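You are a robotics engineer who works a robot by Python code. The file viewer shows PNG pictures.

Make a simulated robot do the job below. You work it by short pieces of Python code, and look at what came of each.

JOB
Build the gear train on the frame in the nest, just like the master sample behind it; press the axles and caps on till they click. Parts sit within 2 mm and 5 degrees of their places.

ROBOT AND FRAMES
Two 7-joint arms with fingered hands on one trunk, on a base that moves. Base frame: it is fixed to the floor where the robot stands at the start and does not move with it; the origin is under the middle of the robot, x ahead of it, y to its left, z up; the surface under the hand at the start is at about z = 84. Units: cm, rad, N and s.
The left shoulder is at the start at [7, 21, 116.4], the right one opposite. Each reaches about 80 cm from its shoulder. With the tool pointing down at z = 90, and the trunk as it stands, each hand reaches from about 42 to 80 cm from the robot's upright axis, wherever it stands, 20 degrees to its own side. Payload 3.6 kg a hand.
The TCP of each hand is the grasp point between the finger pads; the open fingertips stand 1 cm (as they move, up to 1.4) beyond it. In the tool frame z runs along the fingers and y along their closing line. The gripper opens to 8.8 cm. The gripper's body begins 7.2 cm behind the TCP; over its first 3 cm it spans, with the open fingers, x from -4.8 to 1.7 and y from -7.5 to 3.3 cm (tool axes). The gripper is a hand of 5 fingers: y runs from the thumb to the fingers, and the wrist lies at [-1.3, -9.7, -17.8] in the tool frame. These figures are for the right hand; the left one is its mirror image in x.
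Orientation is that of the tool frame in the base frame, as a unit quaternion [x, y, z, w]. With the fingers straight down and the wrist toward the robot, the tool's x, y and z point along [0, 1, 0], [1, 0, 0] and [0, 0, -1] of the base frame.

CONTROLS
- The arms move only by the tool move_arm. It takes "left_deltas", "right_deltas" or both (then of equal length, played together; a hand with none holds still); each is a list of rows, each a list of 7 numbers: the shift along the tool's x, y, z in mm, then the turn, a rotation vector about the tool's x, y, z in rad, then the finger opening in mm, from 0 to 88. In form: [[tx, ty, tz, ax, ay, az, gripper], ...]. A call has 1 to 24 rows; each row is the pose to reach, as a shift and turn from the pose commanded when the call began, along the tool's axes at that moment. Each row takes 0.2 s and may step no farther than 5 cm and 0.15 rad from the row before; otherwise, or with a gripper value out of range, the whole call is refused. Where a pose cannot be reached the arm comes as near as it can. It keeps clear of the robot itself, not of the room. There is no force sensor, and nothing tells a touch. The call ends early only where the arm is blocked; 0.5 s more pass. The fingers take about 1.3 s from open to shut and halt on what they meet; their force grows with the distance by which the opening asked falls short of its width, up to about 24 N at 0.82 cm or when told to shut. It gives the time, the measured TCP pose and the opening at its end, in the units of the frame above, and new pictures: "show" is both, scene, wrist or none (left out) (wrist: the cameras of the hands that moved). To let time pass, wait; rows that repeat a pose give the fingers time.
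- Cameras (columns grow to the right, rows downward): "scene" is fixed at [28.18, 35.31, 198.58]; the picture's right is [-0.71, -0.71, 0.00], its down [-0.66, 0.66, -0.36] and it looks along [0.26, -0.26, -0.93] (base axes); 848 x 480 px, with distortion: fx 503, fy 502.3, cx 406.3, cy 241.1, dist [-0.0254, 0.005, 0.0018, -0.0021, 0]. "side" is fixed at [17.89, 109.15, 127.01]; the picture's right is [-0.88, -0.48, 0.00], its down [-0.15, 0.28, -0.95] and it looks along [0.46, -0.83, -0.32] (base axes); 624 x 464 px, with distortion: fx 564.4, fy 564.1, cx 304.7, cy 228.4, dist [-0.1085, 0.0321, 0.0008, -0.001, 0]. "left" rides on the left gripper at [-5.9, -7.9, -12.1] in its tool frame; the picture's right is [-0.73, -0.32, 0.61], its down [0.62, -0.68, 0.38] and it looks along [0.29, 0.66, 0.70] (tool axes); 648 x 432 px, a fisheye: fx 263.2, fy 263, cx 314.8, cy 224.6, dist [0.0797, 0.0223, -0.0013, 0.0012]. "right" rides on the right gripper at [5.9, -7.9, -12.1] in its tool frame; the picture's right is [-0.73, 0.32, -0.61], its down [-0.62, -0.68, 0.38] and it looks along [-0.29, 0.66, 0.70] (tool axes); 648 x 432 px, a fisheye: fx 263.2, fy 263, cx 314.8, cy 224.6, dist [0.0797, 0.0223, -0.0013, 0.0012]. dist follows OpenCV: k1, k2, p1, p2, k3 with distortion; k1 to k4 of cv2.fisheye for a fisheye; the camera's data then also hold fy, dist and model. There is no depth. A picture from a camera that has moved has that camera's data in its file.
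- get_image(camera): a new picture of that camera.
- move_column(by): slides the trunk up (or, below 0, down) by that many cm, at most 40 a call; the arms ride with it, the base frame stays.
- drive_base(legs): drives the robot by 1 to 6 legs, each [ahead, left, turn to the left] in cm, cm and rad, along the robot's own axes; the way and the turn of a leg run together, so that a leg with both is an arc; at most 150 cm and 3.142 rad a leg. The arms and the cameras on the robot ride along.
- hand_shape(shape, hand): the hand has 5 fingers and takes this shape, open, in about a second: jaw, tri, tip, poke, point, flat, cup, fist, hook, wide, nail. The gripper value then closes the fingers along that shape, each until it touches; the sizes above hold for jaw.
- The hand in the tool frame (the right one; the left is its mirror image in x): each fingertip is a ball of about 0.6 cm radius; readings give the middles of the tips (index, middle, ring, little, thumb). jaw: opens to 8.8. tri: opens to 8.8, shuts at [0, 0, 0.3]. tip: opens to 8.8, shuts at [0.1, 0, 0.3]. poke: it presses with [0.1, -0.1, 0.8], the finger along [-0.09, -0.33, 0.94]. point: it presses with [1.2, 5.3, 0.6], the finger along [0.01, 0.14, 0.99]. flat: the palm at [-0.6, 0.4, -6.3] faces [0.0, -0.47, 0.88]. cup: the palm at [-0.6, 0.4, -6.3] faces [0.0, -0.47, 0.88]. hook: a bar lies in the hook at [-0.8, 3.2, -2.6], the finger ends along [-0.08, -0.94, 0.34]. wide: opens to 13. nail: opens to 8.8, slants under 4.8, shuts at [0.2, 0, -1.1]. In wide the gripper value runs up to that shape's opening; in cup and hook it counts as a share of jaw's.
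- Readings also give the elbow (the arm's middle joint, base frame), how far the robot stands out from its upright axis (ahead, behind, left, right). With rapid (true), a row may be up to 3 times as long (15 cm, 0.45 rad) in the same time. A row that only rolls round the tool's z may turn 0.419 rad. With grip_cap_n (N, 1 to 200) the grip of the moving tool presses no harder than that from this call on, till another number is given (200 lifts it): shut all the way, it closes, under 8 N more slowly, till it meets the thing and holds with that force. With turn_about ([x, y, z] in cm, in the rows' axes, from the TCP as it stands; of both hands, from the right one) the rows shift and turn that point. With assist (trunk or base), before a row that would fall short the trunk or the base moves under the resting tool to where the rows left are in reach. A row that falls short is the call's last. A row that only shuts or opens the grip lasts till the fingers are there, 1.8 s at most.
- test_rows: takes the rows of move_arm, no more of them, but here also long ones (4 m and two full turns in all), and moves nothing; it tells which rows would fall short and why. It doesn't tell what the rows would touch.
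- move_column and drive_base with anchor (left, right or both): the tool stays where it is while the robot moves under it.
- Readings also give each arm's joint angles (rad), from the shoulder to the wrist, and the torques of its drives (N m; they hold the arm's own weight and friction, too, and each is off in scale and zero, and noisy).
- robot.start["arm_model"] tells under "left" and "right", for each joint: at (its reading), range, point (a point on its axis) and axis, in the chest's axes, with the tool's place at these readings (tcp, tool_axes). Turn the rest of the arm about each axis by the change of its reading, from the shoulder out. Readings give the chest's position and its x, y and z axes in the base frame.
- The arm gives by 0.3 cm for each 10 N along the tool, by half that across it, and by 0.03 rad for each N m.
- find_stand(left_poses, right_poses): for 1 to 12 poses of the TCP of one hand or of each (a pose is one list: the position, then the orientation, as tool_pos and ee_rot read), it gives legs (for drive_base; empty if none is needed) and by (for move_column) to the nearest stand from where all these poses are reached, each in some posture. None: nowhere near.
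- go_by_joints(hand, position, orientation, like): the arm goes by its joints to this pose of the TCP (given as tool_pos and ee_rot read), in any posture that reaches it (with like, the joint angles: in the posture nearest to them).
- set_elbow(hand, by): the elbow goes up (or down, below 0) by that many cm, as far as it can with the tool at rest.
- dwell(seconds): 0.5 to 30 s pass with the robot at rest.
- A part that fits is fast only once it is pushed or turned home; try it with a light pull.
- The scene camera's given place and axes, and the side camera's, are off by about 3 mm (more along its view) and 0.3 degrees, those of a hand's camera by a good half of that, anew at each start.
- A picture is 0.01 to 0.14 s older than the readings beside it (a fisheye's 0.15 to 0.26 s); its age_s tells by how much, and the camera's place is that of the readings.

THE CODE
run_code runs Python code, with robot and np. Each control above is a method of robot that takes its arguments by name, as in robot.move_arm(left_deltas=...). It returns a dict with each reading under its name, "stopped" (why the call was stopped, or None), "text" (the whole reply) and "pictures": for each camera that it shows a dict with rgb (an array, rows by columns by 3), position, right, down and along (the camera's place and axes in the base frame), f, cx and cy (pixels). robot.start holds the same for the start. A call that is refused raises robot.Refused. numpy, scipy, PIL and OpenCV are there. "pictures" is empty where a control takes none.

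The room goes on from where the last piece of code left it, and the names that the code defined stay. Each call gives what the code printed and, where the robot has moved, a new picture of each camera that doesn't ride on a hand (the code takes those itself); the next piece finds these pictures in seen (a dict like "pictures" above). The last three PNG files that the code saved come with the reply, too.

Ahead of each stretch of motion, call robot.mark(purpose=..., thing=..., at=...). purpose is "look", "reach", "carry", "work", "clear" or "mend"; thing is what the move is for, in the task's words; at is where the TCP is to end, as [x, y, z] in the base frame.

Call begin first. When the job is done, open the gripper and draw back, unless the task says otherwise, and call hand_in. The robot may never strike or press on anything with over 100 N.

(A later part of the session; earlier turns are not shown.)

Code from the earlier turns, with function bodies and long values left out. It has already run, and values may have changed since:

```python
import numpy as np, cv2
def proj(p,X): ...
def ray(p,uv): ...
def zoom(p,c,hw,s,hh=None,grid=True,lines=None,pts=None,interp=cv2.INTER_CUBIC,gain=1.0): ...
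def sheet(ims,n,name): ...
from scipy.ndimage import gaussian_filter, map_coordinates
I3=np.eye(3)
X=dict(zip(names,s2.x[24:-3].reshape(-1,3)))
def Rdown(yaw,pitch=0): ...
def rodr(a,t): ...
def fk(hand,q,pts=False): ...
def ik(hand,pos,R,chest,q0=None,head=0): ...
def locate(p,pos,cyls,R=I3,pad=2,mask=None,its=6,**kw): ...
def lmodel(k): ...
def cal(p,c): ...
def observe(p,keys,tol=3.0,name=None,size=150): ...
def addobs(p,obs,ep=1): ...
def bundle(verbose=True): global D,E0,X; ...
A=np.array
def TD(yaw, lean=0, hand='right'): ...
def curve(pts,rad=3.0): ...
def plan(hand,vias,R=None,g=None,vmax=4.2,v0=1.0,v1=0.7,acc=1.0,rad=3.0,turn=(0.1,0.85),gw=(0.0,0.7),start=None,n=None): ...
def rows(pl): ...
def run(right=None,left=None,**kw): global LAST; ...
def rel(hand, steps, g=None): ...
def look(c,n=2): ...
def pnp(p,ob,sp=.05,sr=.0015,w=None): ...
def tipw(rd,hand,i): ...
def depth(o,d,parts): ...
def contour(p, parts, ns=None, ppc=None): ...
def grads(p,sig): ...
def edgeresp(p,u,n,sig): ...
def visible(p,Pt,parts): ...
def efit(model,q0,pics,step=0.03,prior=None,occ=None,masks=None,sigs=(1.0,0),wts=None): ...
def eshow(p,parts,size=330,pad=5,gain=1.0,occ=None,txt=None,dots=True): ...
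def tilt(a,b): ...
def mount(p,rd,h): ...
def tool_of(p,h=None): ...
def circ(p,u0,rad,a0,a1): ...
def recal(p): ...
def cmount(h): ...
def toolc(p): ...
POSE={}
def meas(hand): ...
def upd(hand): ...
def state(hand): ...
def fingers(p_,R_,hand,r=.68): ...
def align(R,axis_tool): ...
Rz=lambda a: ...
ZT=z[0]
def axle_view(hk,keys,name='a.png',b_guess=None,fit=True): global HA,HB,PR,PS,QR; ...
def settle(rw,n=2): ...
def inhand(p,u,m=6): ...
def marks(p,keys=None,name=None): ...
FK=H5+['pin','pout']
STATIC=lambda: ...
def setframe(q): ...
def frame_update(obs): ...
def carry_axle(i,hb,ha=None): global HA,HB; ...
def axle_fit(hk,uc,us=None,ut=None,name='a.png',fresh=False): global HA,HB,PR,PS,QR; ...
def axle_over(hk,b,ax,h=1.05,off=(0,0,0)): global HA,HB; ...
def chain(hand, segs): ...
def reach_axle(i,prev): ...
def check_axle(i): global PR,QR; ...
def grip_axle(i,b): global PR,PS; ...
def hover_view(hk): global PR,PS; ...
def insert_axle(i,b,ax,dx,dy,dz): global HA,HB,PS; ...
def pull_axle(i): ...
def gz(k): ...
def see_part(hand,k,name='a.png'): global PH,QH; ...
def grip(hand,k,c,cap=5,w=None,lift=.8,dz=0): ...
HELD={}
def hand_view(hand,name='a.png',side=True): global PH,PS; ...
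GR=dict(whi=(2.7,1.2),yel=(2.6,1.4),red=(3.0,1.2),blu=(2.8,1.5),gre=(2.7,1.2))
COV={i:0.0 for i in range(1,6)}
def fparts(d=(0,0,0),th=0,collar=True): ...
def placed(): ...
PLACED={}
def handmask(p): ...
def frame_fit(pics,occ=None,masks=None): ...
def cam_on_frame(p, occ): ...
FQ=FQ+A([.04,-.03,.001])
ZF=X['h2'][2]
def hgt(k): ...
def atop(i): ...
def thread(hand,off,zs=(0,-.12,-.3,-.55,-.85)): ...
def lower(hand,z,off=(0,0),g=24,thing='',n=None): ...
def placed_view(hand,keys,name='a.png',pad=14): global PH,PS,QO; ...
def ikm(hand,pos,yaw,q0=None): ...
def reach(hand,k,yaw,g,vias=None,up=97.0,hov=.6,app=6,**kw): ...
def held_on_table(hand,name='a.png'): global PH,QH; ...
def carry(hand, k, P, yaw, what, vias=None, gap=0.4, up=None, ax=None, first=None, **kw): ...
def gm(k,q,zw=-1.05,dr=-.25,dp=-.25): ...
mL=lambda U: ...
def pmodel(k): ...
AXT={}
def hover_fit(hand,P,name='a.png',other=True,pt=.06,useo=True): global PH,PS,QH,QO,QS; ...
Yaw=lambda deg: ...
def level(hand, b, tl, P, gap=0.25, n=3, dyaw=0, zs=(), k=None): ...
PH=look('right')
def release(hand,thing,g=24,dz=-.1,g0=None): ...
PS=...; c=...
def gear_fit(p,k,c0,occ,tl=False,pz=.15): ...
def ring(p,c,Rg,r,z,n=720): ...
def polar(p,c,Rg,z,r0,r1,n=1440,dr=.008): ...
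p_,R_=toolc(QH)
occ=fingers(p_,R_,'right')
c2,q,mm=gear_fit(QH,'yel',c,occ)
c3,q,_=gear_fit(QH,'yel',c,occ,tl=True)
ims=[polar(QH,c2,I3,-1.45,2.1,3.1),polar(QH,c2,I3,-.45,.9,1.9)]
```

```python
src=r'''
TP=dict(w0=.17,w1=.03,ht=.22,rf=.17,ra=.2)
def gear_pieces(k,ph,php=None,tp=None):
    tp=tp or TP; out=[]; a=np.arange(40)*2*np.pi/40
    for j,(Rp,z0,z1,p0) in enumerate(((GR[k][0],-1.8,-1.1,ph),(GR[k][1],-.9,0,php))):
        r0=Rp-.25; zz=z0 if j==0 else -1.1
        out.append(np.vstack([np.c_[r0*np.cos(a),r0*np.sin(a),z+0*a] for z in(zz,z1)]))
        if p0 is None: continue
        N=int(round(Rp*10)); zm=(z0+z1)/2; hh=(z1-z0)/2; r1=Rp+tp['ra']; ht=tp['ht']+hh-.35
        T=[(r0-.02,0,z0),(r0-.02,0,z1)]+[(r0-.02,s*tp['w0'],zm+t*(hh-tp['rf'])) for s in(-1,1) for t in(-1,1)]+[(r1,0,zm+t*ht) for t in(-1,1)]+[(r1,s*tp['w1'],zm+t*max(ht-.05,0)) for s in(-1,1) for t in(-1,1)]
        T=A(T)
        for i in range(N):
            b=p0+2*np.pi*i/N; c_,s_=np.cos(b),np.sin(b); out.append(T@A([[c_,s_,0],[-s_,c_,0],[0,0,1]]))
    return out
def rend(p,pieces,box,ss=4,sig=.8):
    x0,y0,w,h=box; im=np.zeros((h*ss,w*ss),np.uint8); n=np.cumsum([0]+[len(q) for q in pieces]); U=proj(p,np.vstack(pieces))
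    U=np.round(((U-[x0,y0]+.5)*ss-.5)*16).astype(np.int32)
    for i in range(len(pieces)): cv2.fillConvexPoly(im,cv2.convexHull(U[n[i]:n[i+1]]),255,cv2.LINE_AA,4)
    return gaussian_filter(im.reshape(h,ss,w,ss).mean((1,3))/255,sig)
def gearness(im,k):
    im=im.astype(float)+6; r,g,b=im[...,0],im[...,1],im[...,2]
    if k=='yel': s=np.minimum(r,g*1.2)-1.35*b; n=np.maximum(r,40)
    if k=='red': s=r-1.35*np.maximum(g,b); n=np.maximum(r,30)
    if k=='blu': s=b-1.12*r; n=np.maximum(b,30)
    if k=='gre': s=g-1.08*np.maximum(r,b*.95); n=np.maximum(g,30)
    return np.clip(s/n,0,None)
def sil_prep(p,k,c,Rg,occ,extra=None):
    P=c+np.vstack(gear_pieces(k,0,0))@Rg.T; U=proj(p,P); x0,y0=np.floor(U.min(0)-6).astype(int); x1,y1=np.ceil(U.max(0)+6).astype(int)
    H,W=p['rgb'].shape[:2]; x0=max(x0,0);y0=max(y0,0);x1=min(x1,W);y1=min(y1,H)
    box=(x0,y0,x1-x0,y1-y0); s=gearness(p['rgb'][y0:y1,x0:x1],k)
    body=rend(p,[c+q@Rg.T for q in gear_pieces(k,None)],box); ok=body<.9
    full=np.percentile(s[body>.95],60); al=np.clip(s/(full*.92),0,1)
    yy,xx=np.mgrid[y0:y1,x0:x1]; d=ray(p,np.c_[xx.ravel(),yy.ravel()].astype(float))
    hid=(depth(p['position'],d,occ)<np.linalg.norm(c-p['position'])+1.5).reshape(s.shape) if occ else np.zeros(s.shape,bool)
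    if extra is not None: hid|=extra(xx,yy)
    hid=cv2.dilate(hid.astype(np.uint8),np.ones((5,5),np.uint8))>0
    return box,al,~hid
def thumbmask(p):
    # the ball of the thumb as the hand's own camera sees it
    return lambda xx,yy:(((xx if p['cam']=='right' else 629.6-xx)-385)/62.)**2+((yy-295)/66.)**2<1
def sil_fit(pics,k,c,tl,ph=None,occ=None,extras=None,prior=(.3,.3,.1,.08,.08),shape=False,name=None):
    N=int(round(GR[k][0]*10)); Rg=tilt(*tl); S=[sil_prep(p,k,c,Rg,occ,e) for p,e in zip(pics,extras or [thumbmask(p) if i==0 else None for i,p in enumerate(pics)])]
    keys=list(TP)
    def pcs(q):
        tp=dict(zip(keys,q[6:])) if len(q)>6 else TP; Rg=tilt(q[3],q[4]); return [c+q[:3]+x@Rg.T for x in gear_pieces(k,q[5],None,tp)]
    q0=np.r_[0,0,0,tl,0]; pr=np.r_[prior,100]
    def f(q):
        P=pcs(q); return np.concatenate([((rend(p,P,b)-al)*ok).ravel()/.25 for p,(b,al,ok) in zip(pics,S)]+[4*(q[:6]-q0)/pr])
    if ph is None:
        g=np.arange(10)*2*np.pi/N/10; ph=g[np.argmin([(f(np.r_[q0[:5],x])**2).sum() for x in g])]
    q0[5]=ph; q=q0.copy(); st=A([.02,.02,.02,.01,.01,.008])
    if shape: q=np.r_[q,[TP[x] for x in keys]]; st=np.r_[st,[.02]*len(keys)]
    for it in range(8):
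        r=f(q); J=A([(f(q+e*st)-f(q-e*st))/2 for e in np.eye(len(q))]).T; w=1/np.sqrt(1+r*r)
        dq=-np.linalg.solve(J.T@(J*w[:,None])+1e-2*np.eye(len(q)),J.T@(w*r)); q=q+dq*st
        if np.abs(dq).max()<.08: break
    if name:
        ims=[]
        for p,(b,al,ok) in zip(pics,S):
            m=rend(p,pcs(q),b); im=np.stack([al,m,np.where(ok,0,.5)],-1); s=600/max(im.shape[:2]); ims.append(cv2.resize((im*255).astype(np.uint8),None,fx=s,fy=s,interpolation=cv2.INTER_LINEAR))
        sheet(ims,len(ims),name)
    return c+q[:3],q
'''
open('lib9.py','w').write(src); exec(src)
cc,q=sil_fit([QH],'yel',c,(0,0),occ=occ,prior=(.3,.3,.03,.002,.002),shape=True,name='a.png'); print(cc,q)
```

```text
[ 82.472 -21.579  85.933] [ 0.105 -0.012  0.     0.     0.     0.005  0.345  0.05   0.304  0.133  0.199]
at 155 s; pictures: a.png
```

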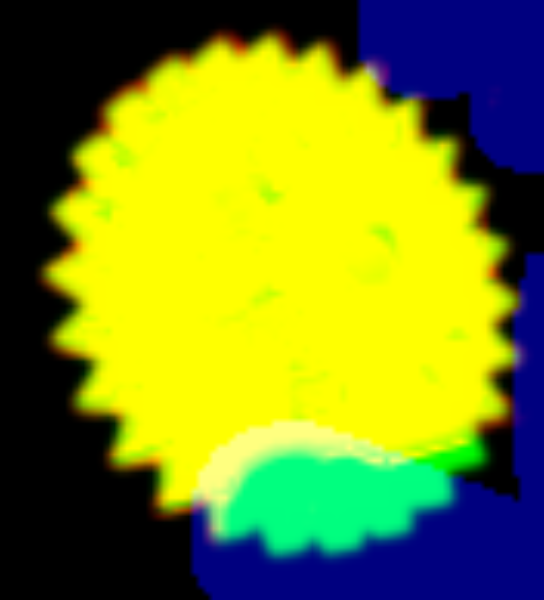

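```python
def sil_prep(p,k,c,Rg,occ,extra=None):
    P=c+np.vstack(gear_pieces(k,0,0))@Rg.T; U=proj(p,P); x0,y0=np.floor(U.min(0)-6).astype(int); x1,y1=np.ceil(U.max(0)+6).astype(int)
    H,W=p['rgb'].shape[:2]; x0=max(x0,0);y0=max(y0,0);x1=min(x1,W);y1=min(y1,H)
    box=(x0,y0,x1-x0,y1-y0); s=gearness(p['rgb'][y0:y1,x0:x1],k)
    body=rend(p,[c+q@Rg.T for q in gear_pieces(k,None)],box)
    full=np.percentile(s[body>.95],70); al=np.clip(s/full,0,1)
    yy,xx=np.mgrid[y0:y1,x0:x1]; d=ray(p,np.c_[xx.ravel(),yy.ravel()].astype(float))
    hid=(depth(p['position'],d,occ)<np.linalg.norm(c-p['position'])+1.5).reshape(s.shape) if occ else np.zeros(s.shape,bool)
    hid=cv2.dilate(hid.astype(np.uint8),np.ones((3,3),np.uint8))>0
    # sectors in which the rim of the wheel's body is covered
    u0=proj(p,c+Rg@A([0,0,-1.45])); az=(np.arctan2(yy-u0[1],xx-u0[0])/(2*np.pi)*72).astype(int)%72
    az=np.floor(np.arctan2(yy-u0[1],xx-u0[0])/(2*np.pi)*72).astype(int)%72
    inner=cv2.erode((body>.9).astype(np.uint8),np.ones((3,3),np.uint8))>0; rim=inner&~(cv2.erode(inner.astype(np.uint8),np.ones((5,5),np.uint8))>0)
    bad=A([ (al[rim&(az==i)]<.45).mean()>.25 if (rim&(az==i)).any() else True for i in range(72)]); bad=bad|np.roll(bad,1)|np.roll(bad,-1)|np.roll(bad,2)|np.roll(bad,-2)
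    hid|=bad[az]|inner
    return box,al,~hid
cc,q=sil_fit([QH],'yel',c,(0,0),occ=occ,prior=(.3,.3,.03,.002,.002),shape=True,name='a.png'); print(cc,q)
TP=dict(zip(TP,q[6:]))
cc2,q2=sil_fit([QH],'yel',c,(0,0),occ=occ,prior=(.3,.3,.3,.1,.1)); print(cc2,q2)
sheet([eshow(QH,[(cc,I3,pmodel('yel'))],800,pad=14,gain=1.2,occ=occ)],1,'b.png')
```

```text
[ 82.469 -21.582  85.933] [ 0.102 -0.014  0.001  0.     0.     0.005  0.356  0.036  0.316  0.22   0.196]
[ 82.439 -21.594  85.981] [ 0.072 -0.026  0.048  0.018  0.     0.007]
at 155 s; pictures: a.png, b.png
```

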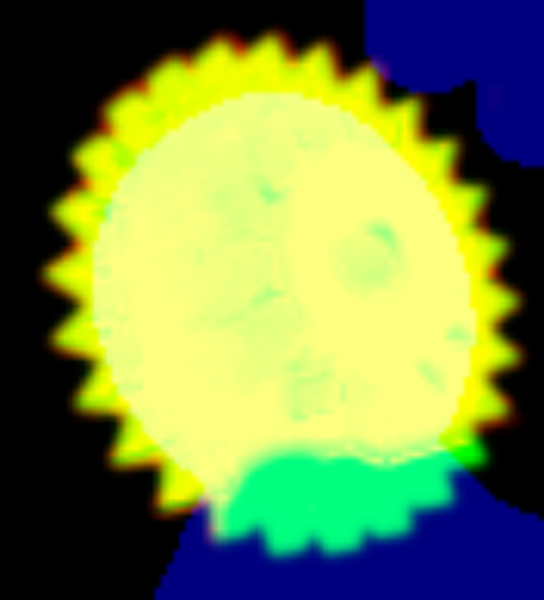

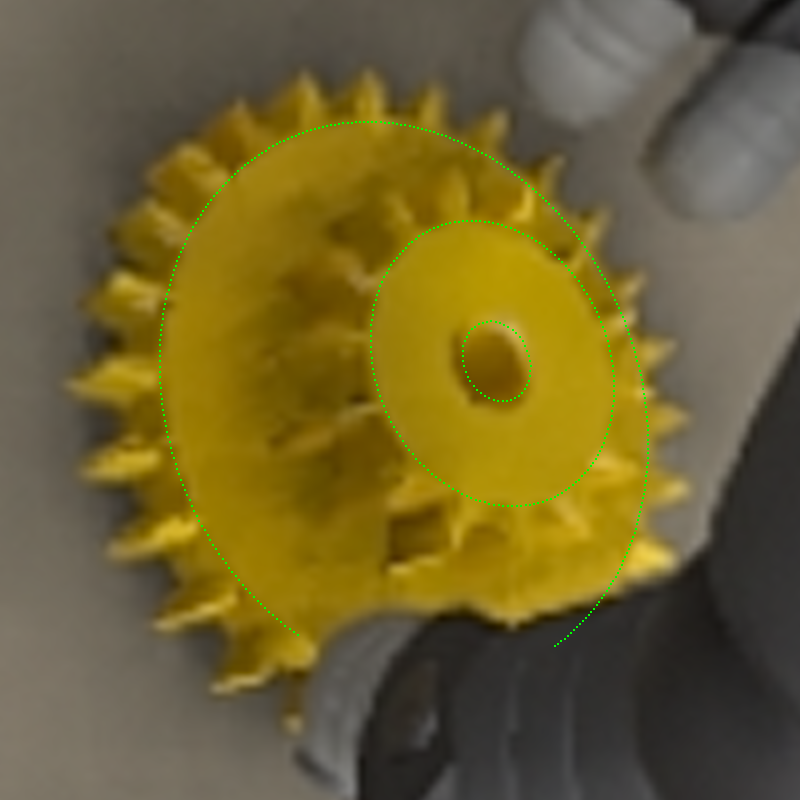

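```python
print(ZT, R_.T@(cc-p_))
grip('right','yel',cc,cap=4,w=37,dz=0)
def gear_on_table(hand,name='a.png'):
    global PH,QH
    k,ct=HELD[hand][:2]; PH=look(hand,3); QH=PH
    p_,R_=toolc(QH); occ=fingers(p_,R_,hand); c0=p_+R_@ct; c0[2]=X[k][2]
    c1,q=sil_fit([QH],k,c0,(0,0),occ=occ,prior=(.3,.3,.06,.002,.002))
    c2,q2=sil_fit([QH],k,c1,(0,0),ph=q[5],occ=occ,prior=(.3,.3,.06,.1,.1),name='b.png')
    print('flat',R_.T@(c1-p_),q,'\nfree',R_.T@(c2-p_),q2)
    HELD[hand]=(k,R_.T@(c2-p_)); AXT[hand]=R_.T@tilt(*q2[3:5])[:,2]
    sheet([eshow(QH,[(c2,tilt(*q2[3:5]),pmodel(k))],700,pad=14,gain=1.2,occ=occ)],1,name)
gear_on_table('right')
```

```text
84.1195311052924 [0.062 0.226 0.706]
t156.8 right pos [ 82.363 -21.759  85.78 ] rd [82.38, -21.71, 85.81] yaw 4.2 z [-0.003 -0.001 -1.   ] open 2.71 tips [0.66, 1.77, 0.31] [-0.82, 2.02, 0.23] [0.04, -1.87, 0.25] q [1.389, 0.777, -1.958, 0.86, 1.688, -0.459, 0.197] tq [14.76, 1.89, 3.63, -1.99, 0.1, 0.52, 0.44] chest [11.69, 11.32, 121.65] 
held at ('yel', array([ 0.169,  0.118, -0.154]))
flat [-0.078  0.104 -0.175] [ 0.004 -0.247  0.002  0.     0.     0.001] 
free [-0.079  0.107 -0.186] [ 0.003 -0.001  0.011  0.003  0.009  0.002]
at 157 s; pictures: scene, side, b.png, a.png
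```

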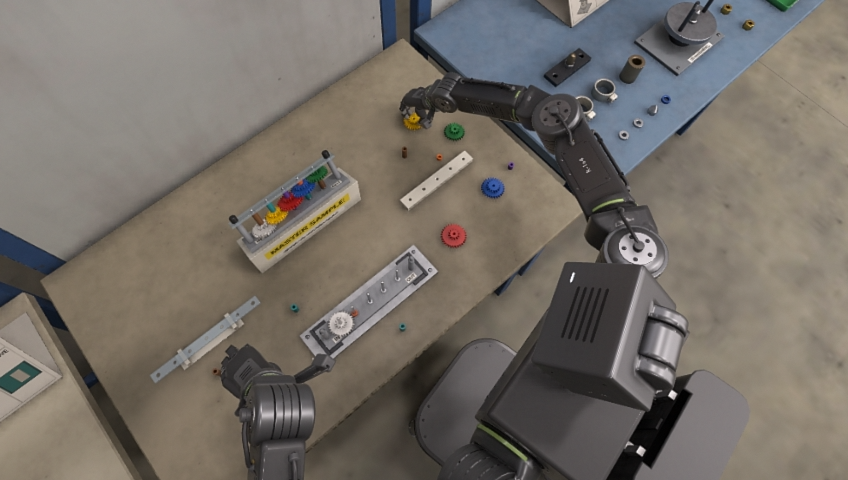

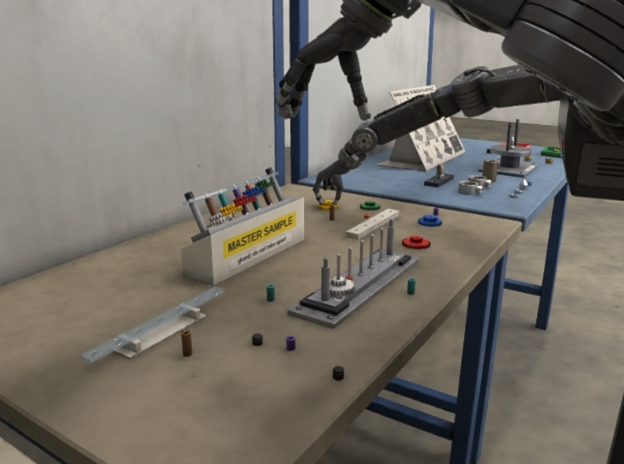

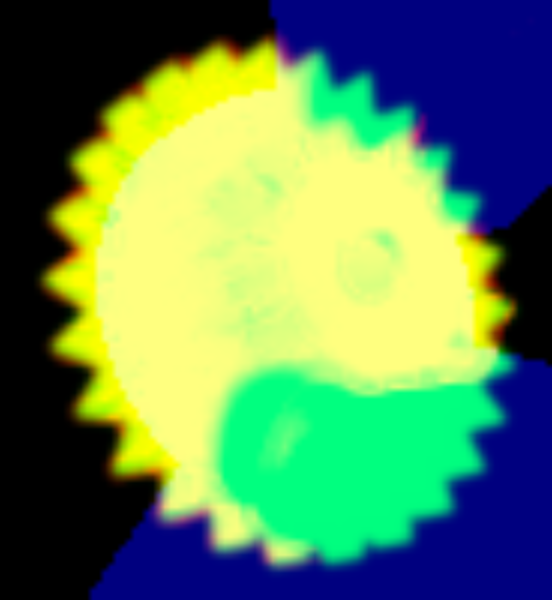

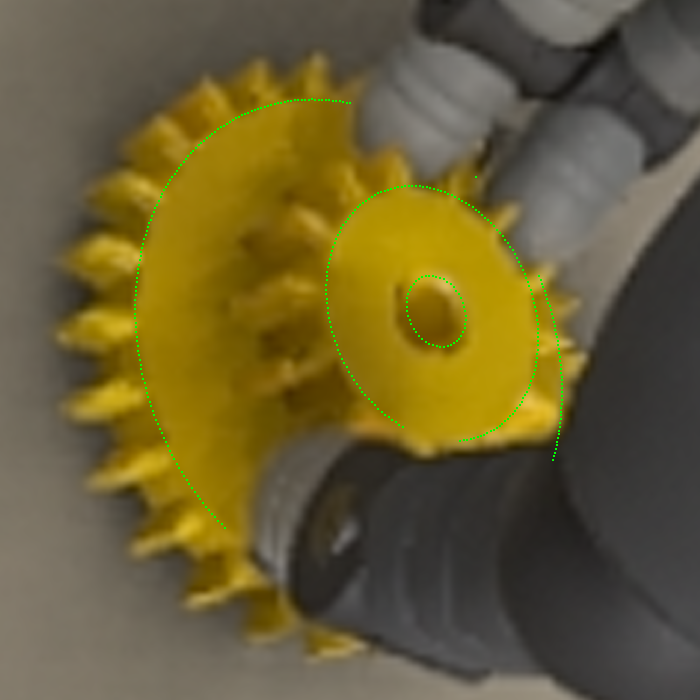

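```python
FQ=FQ+A([-.04,-.09,.003]); setframe(FQ)
def pin_phase(p,k,name='a.png',zs=(-.12,),vis=None,occ=None,c=None,sign=1):
    i,z=PLACED[k]; c=X[f'h{i}']+[0,0,z+1.8] if c is None else c; N=int(round(GR[k][1]*10))
    m=lambda q:[(c+[q[0],q[1],0],I3,pmodel(k))]
    q=efit(m,[0,0],[p],step=.04,prior=[.1,.1],occ=occ or [],sigs=(.8,0)); c=c+[q[0],q[1],0]
    out=[]
    for r,zz in ((GR[k][1]-.12,-.05),(GR[k][1]-.03,-.1),(GR[k][1]+.06,-.15)):
        a,P,u,v=ring(p,c,I3,r,zz); v=v.mean(1); v=v-gaussian_filter(v,720/N*.6,mode='wrap'); w=np.ones(len(a))
        if occ: w=visible(p,P+[0,0,.3],occ).astype(float)
        if vis is not None: w*=vis(a)
        F=(w*v*np.exp(1j*N*a)).sum()/w.sum()*sign; out.append(F); print('  r',r,'phase deg %.1f'%(np.degrees(np.angle(F))/N),'amp %.1f'%abs(F))
    ph=np.angle(sum(out))/N
    L=[proj(p,c+A([[r*np.cos(b),r*np.sin(b),zz] for r,zz in((GR[k][1]-.25,0),(GR[k][1]+.2,-.15))])) for b in ph+np.arange(N)*2*np.pi/N]
    hw=int(p['f']*3/np.linalg.norm(c-p['position']))
    sheet([zoom(p,proj(p,c),hw,380/hw,grid=False,lines=L),zoom(p,proj(p,c),hw,380/hw,grid=False)],2,name); print('centre off',q); return ph
QO=look('left',6); ob=marks(QO,[j for j in X if j not in FK]); QO=pnp(QO,ob)
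phw=pin_phase(QO,'whi')
```

```text
pnp left [ 0.017  0.02   0.004  0.205 -0.     0.101] rms 0.08 5
  r 1.08 phase deg -7.6 amp 7.5
  r 1.17 phase deg -9.0 amp 3.4
  r 1.26 phase deg 11.0 amp 2.0
centre off [-0.077  0.007]
at 157 s; pictures: a.png
```

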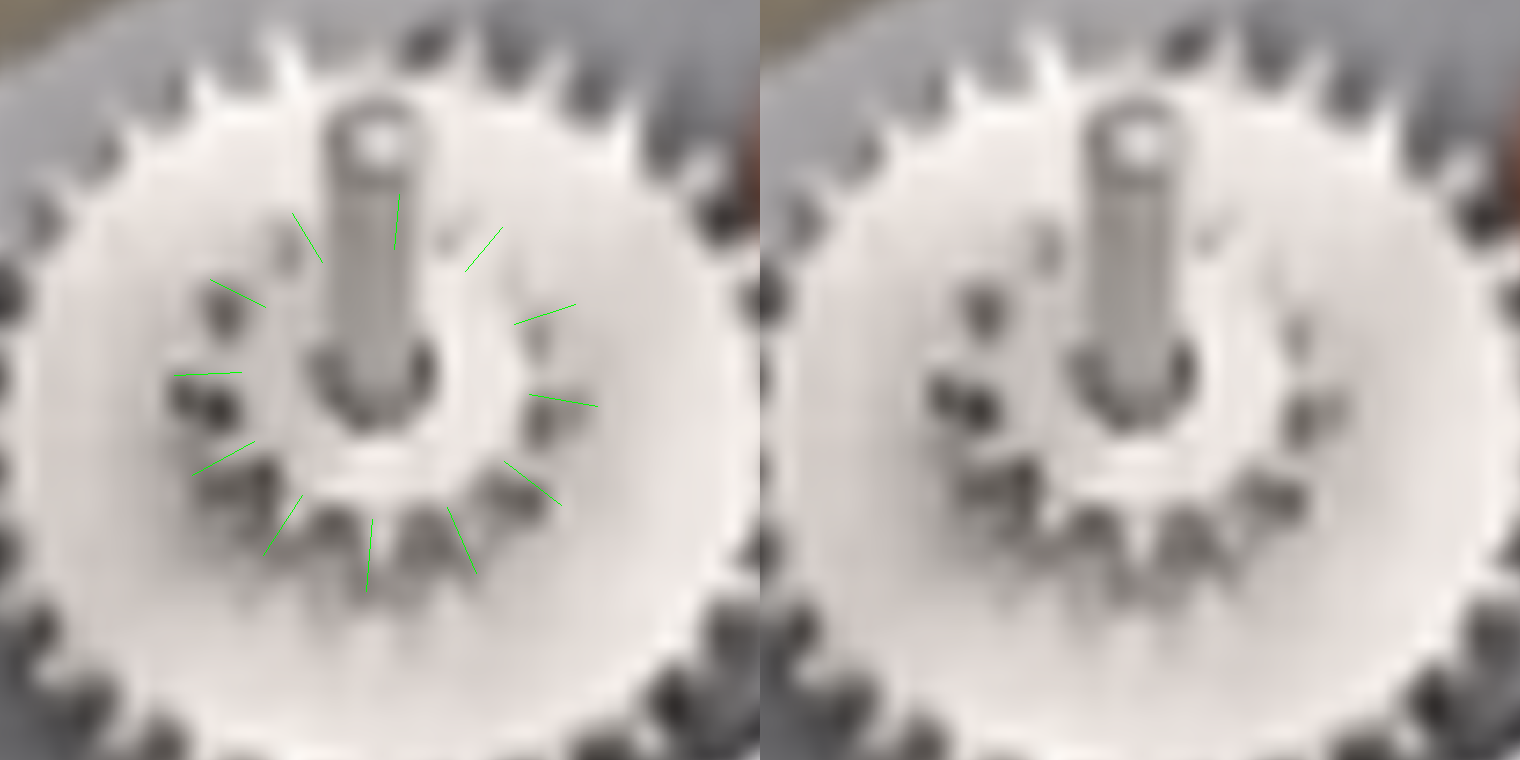

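```python
def mesh_phase(kp,php,k):
    # wheel phase (rad) with which gear k meshes with the pinion of kp
    i=PLACED[kp][0]; d=X[f'h{i+1}']-X[f'h{i}']; th=np.arctan2(d[1],d[0]); n1=round(GR[kp][1]*10); n2=round(GR[k][0]*10)
    s1=(php-th)*n1/(2*np.pi); return (th+np.pi+(.5-s1)*2*np.pi/n2)%(2*np.pi/n2),2*np.pi/n2
def wrap(x,per): return (x+per/2)%per-per/2
phw=np.radians(-4); w,per=mesh_phase('whi',phw,'yel'); yaw=28+np.degrees(wrap(w-0.002-np.radians(28-4.2),per)); print(yaw)
if carry('right','yel',atop(2),yaw,'yellow gear onto axle 2',vias=[[62,0]],first=93,gap=.45):
    PH=look('right',3); p_,R_=toolc(PH); occ=fingers(p_,R_,'right')
    o=hover_fit('right',atop(2))
```

```text
26.84617053473777
21 rows
t161.3 right pos [54.964 25.543 95.168] rd [54.98, 25.53, 95.17] yaw 26.5 z [ 0.002 -0.001 -1.   ] open 2.51 tips [0.66, 1.77, 0.31] [-0.8, 1.81, 0.33] [0.04, -1.87, 0.25] q [1.62, 0.166, -1.904, 1.902, 0.819, -1.21, 1.634] tq [13.6, 1.38, 6.07, -0.28, -0.33, 0.07, 0.43] chest [11.66, 11.51, 121.89] 
 cam on frame [-0.008 -0.143 -0.036]
 pnp left [ 0.012  0.032  0.011  0.047 -0.024 -0.049] rms 0.07 5
 cam on frame [ 0.03   0.059 -0.07 ]
hand q [ 0.053 -0.007 -0.11   0.056 -0.021] bottom-rod top [0.258 0.319 0.378] top in tool [-0.109  0.151 -0.076]
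hand+side q [ 0.007 -0.019 -0.067  0.067 -0.027] bottom-rod top [0.222 0.325 0.423] top in tool [-0.099  0.105 -0.119]
all q [ 0.017  0.007 -0.073  0.052 -0.023] bottom-rod top [0.225 0.325 0.415] top in tool [-0.08   0.125 -0.113]
at 161 s; pictures: scene, side, a.png
```

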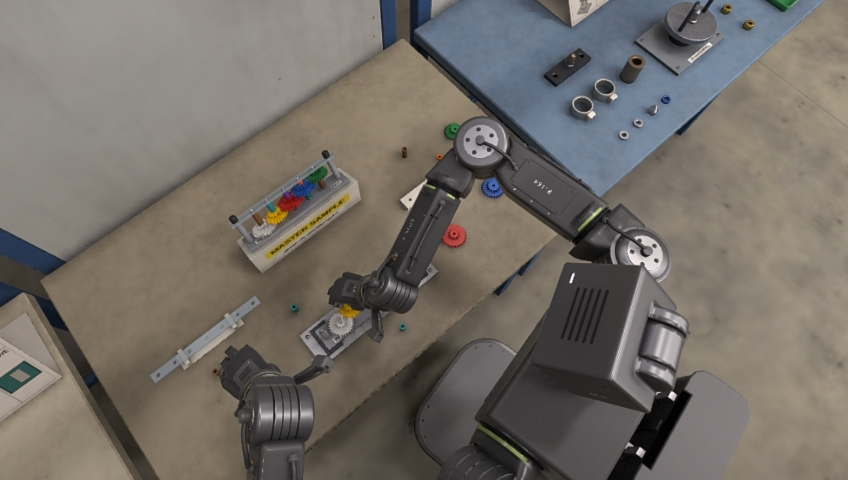

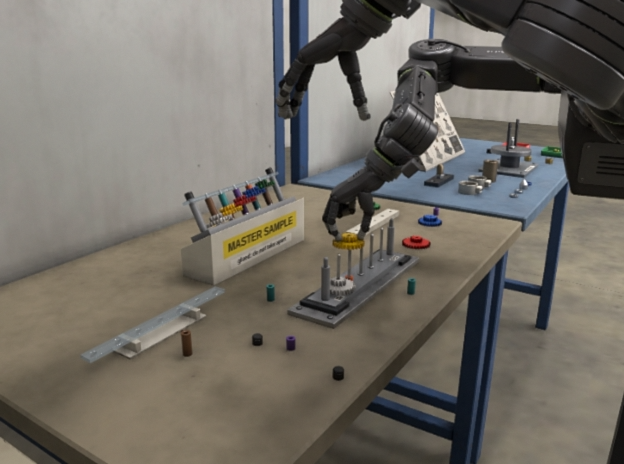

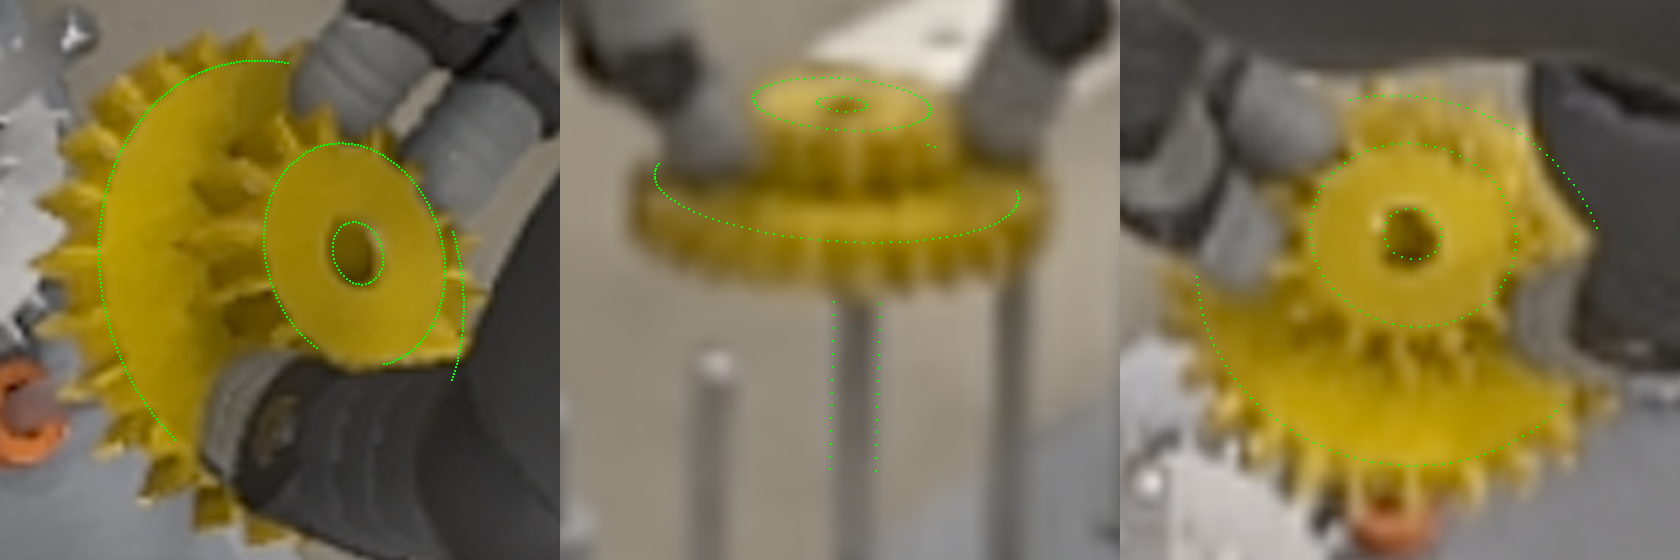

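```python
def gear_sil(hand,P,o,ph=None,name='b.png'):
    k=HELD[hand][0]; q,b=o['all' if 'all' in o else 'hand+side']; c=b+tilt(q[3],q[4])@A([0,0,1.8]); p_,R_=toolc(QH); occ=fingers(p_,R_,hand)
    for pics in ([QH],[QH,PS],[QH,PS,QO]):
        c2,q2=sil_fit(pics,k,c,q[3:5],ph=ph,occ=occ,prior=(.2,.2,.05,.06,.06),name=name); ph=q2[5]
        b2=c2+tilt(*q2[3:5])@A([0,0,-1.8]); print('sil',len(pics),q2,'bottom-rod',b2-P)
    return b2,q2
b2,q2=gear_sil('right',atop(2),o)
print('wanted phase',w,'err deg',np.degrees(wrap(q2[5]-w,per)))
```

```text
sil 1 [ 0.178 -0.011 -0.052  0.016  0.051  0.153] bottom-rod [0.27  0.25  0.363]
sil 2 [ 0.138 -0.032  0.     0.03   0.051  0.154] bottom-rod [0.23  0.254 0.415]
sil 3 [ 0.134 -0.065 -0.018  0.058  0.046  0.16 ] bottom-rod [0.235 0.272 0.399]
wanted phase 0.15558926544623794 err deg 0.2637096580713341
at 161 s; pictures: b.png
```

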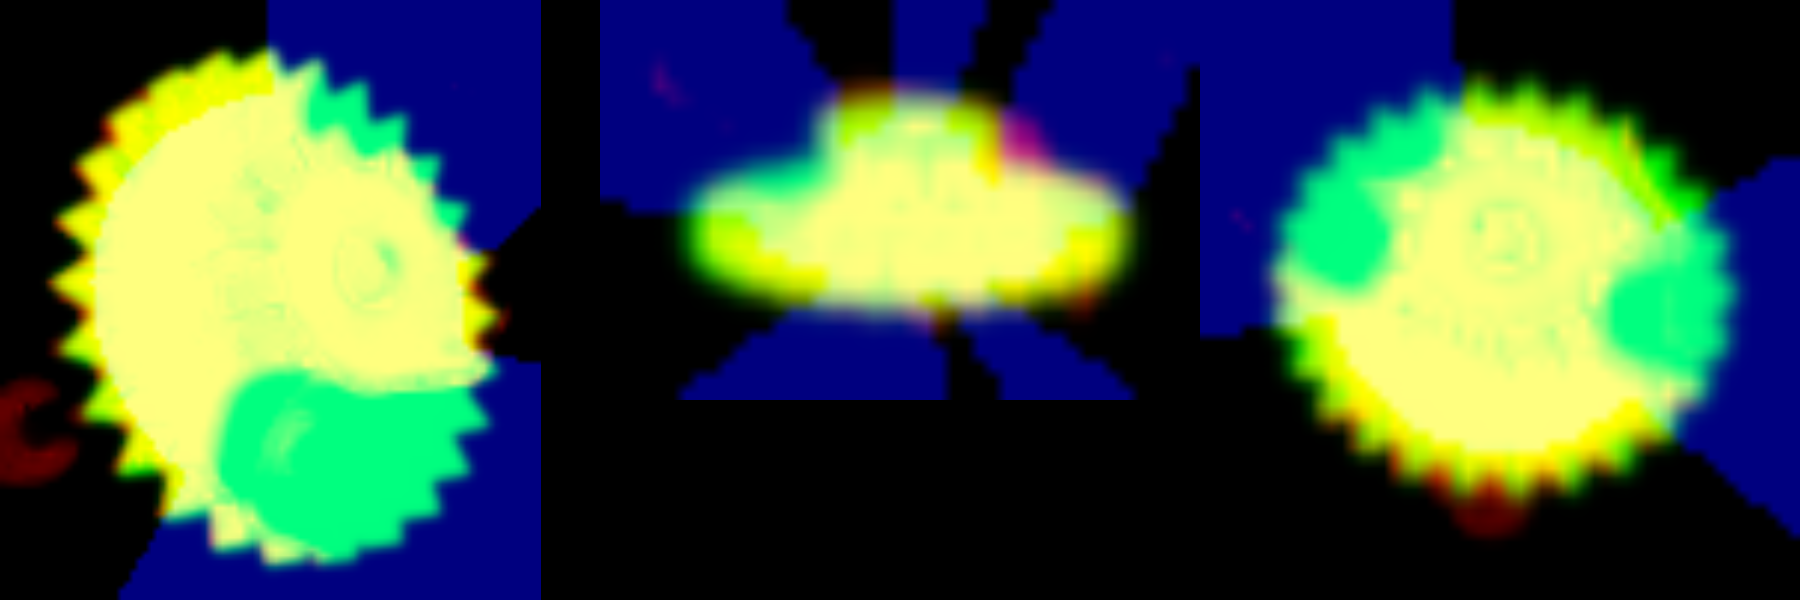

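```python
level('right',atop(2)+[.235,.265,.40],(.035,.045),atop(2),gap=.22)
def gear_hover(hand,P,ph=None,name='a.png'):
    global PH,PS,QH,QO
    k,ct=HELD[hand][:2]; PH=look(hand,3); PS=look('side',3); p_,R_=toolc(PH); occ=fingers(p_,R_,hand)
    body=lambda c:[(c,I3,pmodel(k)+[(GR[k][0]+.25,-1.85,-1.1,0)])]
    QH=cam_on_frame(PH,occ+body(p_+R_@ct)); p_,R_=toolc(QH); POSE[hand]=(p_,R_); occ=fingers(p_,R_,hand)
    c0=p_+R_@ct; a=R_@AXT.get(hand,R_.T@A([0,0,1.])); tl=A([-a[1],a[0]])
    QO=look('left',3); ob=marks(QO,[j for j in X if j not in FK]); QO=pnp(QO,ob) if len(ob)>2 else QO; QO=cam_on_frame(QO,occ+body(c0))
    out=[]
    for pics in ([QH],[QH,PS],[QH,PS,QO]):
        c2,q2=sil_fit(pics,k,c0,tl,ph=ph,occ=occ,prior=(.2,.2,.05,.06,.06)); ph=q2[5]
        b2=c2+tilt(*q2[3:5])@A([0,0,-1.8]); print('sil',len(pics),q2,'bottom-rod',b2-P); out.append((b2,q2))
    mm=[(c2,tilt(*q2[3:5]),pmodel(k)),(A(P),I3,[(.3,-3,-.3,0,'s')])]
    sheet([eshow(p,mm,560,pad=pd,gain=1.3,occ=occ) for p,pd in((QH,12),(PS,6),(QO,6))],3,name)
    return out
o=gear_hover('right',atop(2),ph=q2[5])
```

```text
t163.3 right pos [54.704 25.08  94.869] rd [54.67, 25.06, 94.85] yaw 26.6 z [ 0.043 -0.037 -0.998] open 2.51 tips [0.66, 1.77, 0.31] [-0.8, 1.81, 0.33] [0.04, -1.87, 0.25] q [1.621, 0.143, -1.925, 1.918, 0.789, -1.262, 1.653] tq [13.1, 0.98, 5.81, -0.51, -0.44, 0.06, 0.42] chest [11.67, 11.5, 121.89] 
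 cam on frame [-0.066  0.005 -0.019]
 pnp left [-0.04  -0.01  -0.039  0.175 -0.029  0.071] rms 0.83 5
 cam on frame [-0.032  0.076 -0.036]
sil 1 [ 0.065  0.034 -0.049 -0.028  0.017  0.154] bottom-rod [ 0.061 -0.121  0.093]
sil 2 [ 0.022  0.01  -0.004 -0.011  0.013  0.157] bottom-rod [ 0.025 -0.113  0.138]
sil 3 [ 0.02  -0.011 -0.017  0.007  0.007  0.161] bottom-rod [ 0.033 -0.103  0.124]
at 163 s; pictures: scene, side, a.png
```

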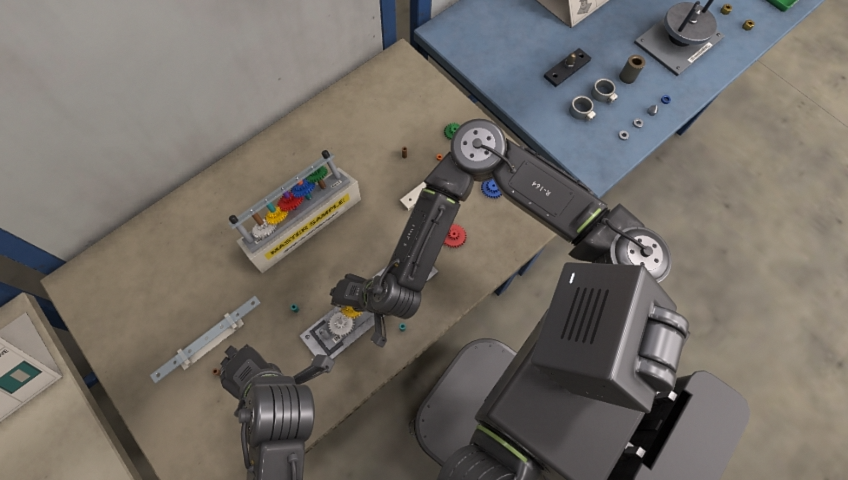

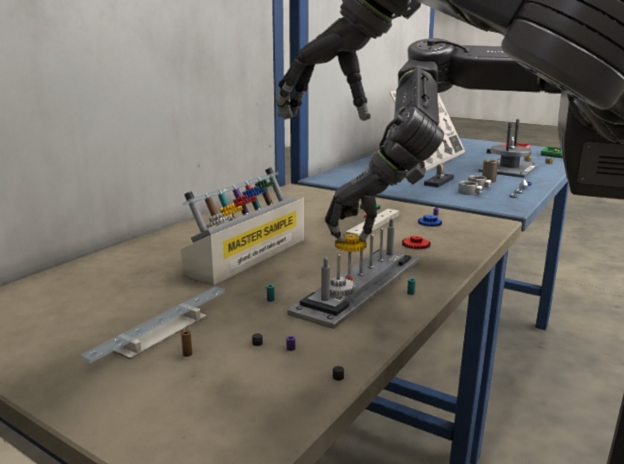

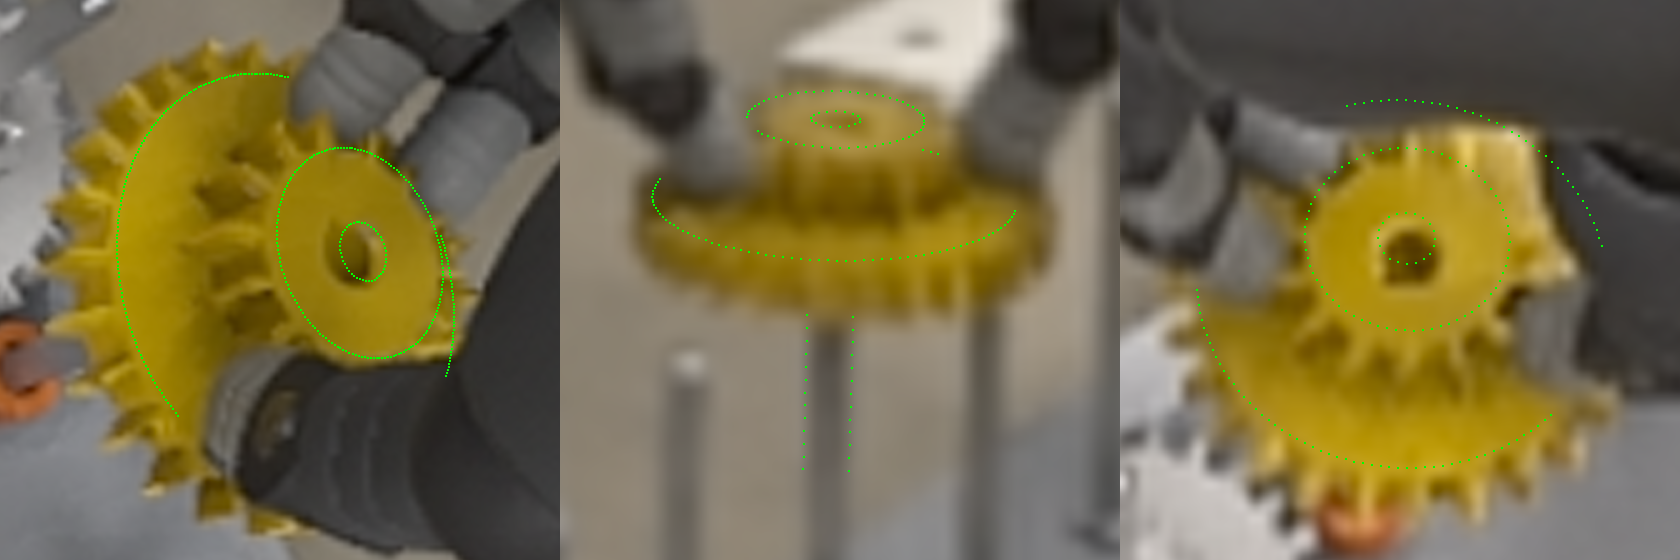

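```python
thread('right',[.03,-.10],zs=(0,-.1,-.25,-.5,-.85))
o=gear_hover('right',atop(2),ph=o[-1][1][5])
```

```text
t164.7 right pos [54.764 25.152 93.952] rd [54.75, 25.14, 93.86] yaw 26.6 z [ 0.043 -0.039 -0.998] open 2.51 tips [0.66, 1.77, 0.31] [-0.8, 1.81, 0.33] [0.04, -1.87, 0.25] q [1.604, 0.138, -1.934, 1.906, 0.77, -1.257, 1.658] tq [12.97, 0.44, 5.68, -0.96, -0.44, 0.06, 0.43] chest [11.67, 11.5, 121.89] 
 cam on frame [-0.171 -0.069  0.014]
 pnp left [ 0.027  0.046  0.033  0.031 -0.002 -0.085] rms 0.08 5
 cam on frame [ 0.015  0.045 -0.045]
sil 1 [ 0.054  0.02  -0.062 -0.024  0.003  0.152] bottom-rod [ 0.015 -0.134 -0.757]
sil 2 [ 0.011  0.007 -0.008 -0.013  0.003  0.154] bottom-rod [-0.027 -0.128 -0.702]
sil 3 [ 0.024 -0.016 -0.034  0.003 -0.005  0.158] bottom-rod [-0.    -0.122 -0.729]
at 165 s; pictures: scene, side, a.png
```

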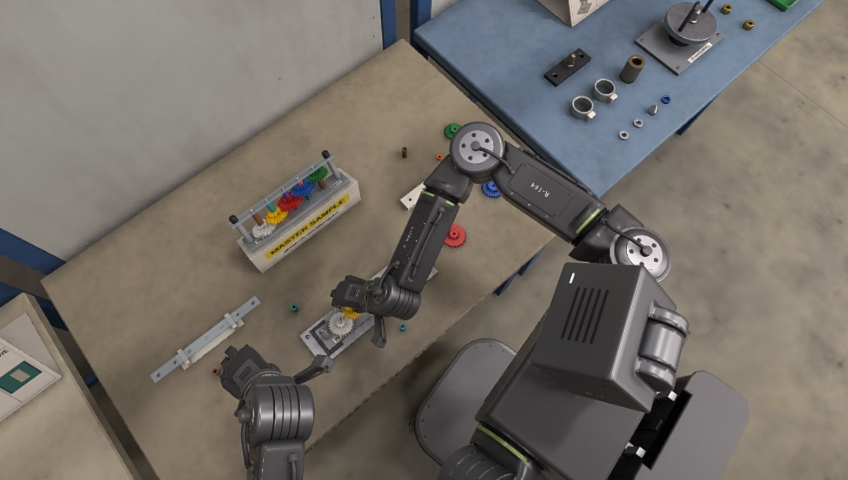

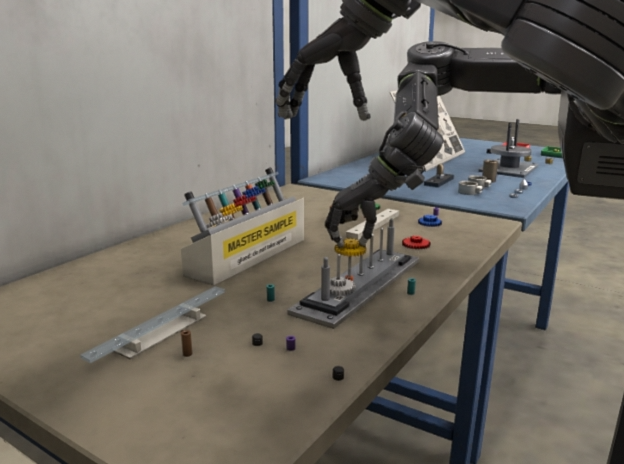

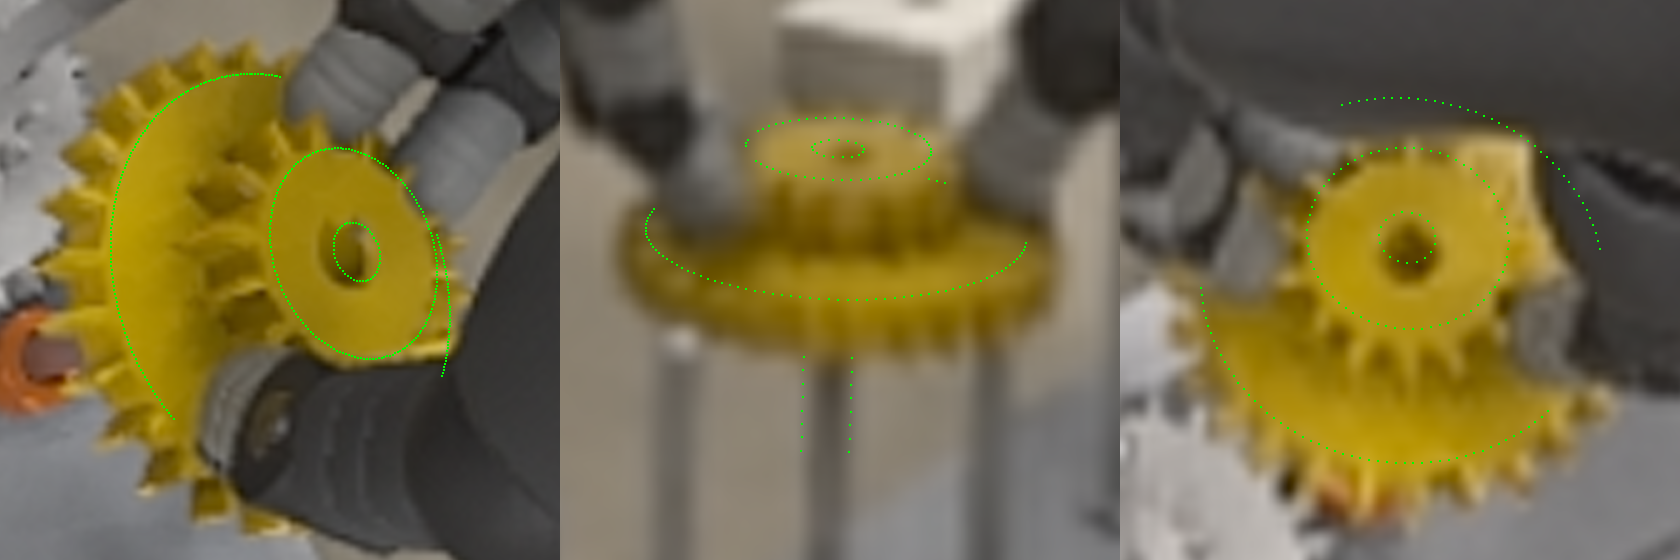

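```python
def lower_gear(hand,ztop_seat,ztop_now,off=(0,0),end=.25):
    D_=ztop_seat+end-ztop_now; slow=min(1.0,-D_); n=max(1,int(np.ceil((-D_-slow)/.85)))
    f=(lambda x:.55*x+.45*x*x*(3-2*x))(np.arange(1,n+1)/n); zs=(list(f*(D_+slow)) if -D_-slow>.05 else [])+[D_+slow*x for x in(.68,.42,.19,0)]
    run(**{hand:settle(rel(hand,[[-off[0]*min(1,(j+1)/2),-off[1]*min(1,(j+1)/2),z] for j,z in enumerate(zs)]),1)})
def three(hand,P,name='a.png'):
    global PH,PS,QO
    PH=look(hand); PS=look('side'); QO=look('left' if hand=='right' else 'right')
    sheet([zoom(PH,(290,260) if hand=='right' else (340,260),90,3.1,90,grid=False,gain=1.2),zoom(PS,proj(PS,P),35,8,35,grid=False,gain=1.4),zoom(QO,proj(QO,P),45,6.2,45,grid=False,gain=1.3)],3,name)
lower_gear('right',ZF+.2+.9+1.8,atop(2)[2]-.72+1.8,off=(0,-.08))
three('right',X['h2']+[0,0,2.5])
```

```text
t167.1 right pos [54.706 25.245 89.443] rd [54.73, 25.31, 89.41] yaw 26.6 z [ 0.044 -0.037 -0.998] open 2.5 tips [0.66, 1.77, 0.31] [-0.8, 1.81, 0.33] [0.04, -1.87, 0.25] q [1.525, 0.112, -1.998, 1.847, 0.675, -1.218, 1.695] tq [13.37, 0.88, 5.69, -0.1, -0.44, -0.1, 0.47] chest [11.81, 11.48, 121.5]
at 167 s; pictures: scene, side, a.png
```

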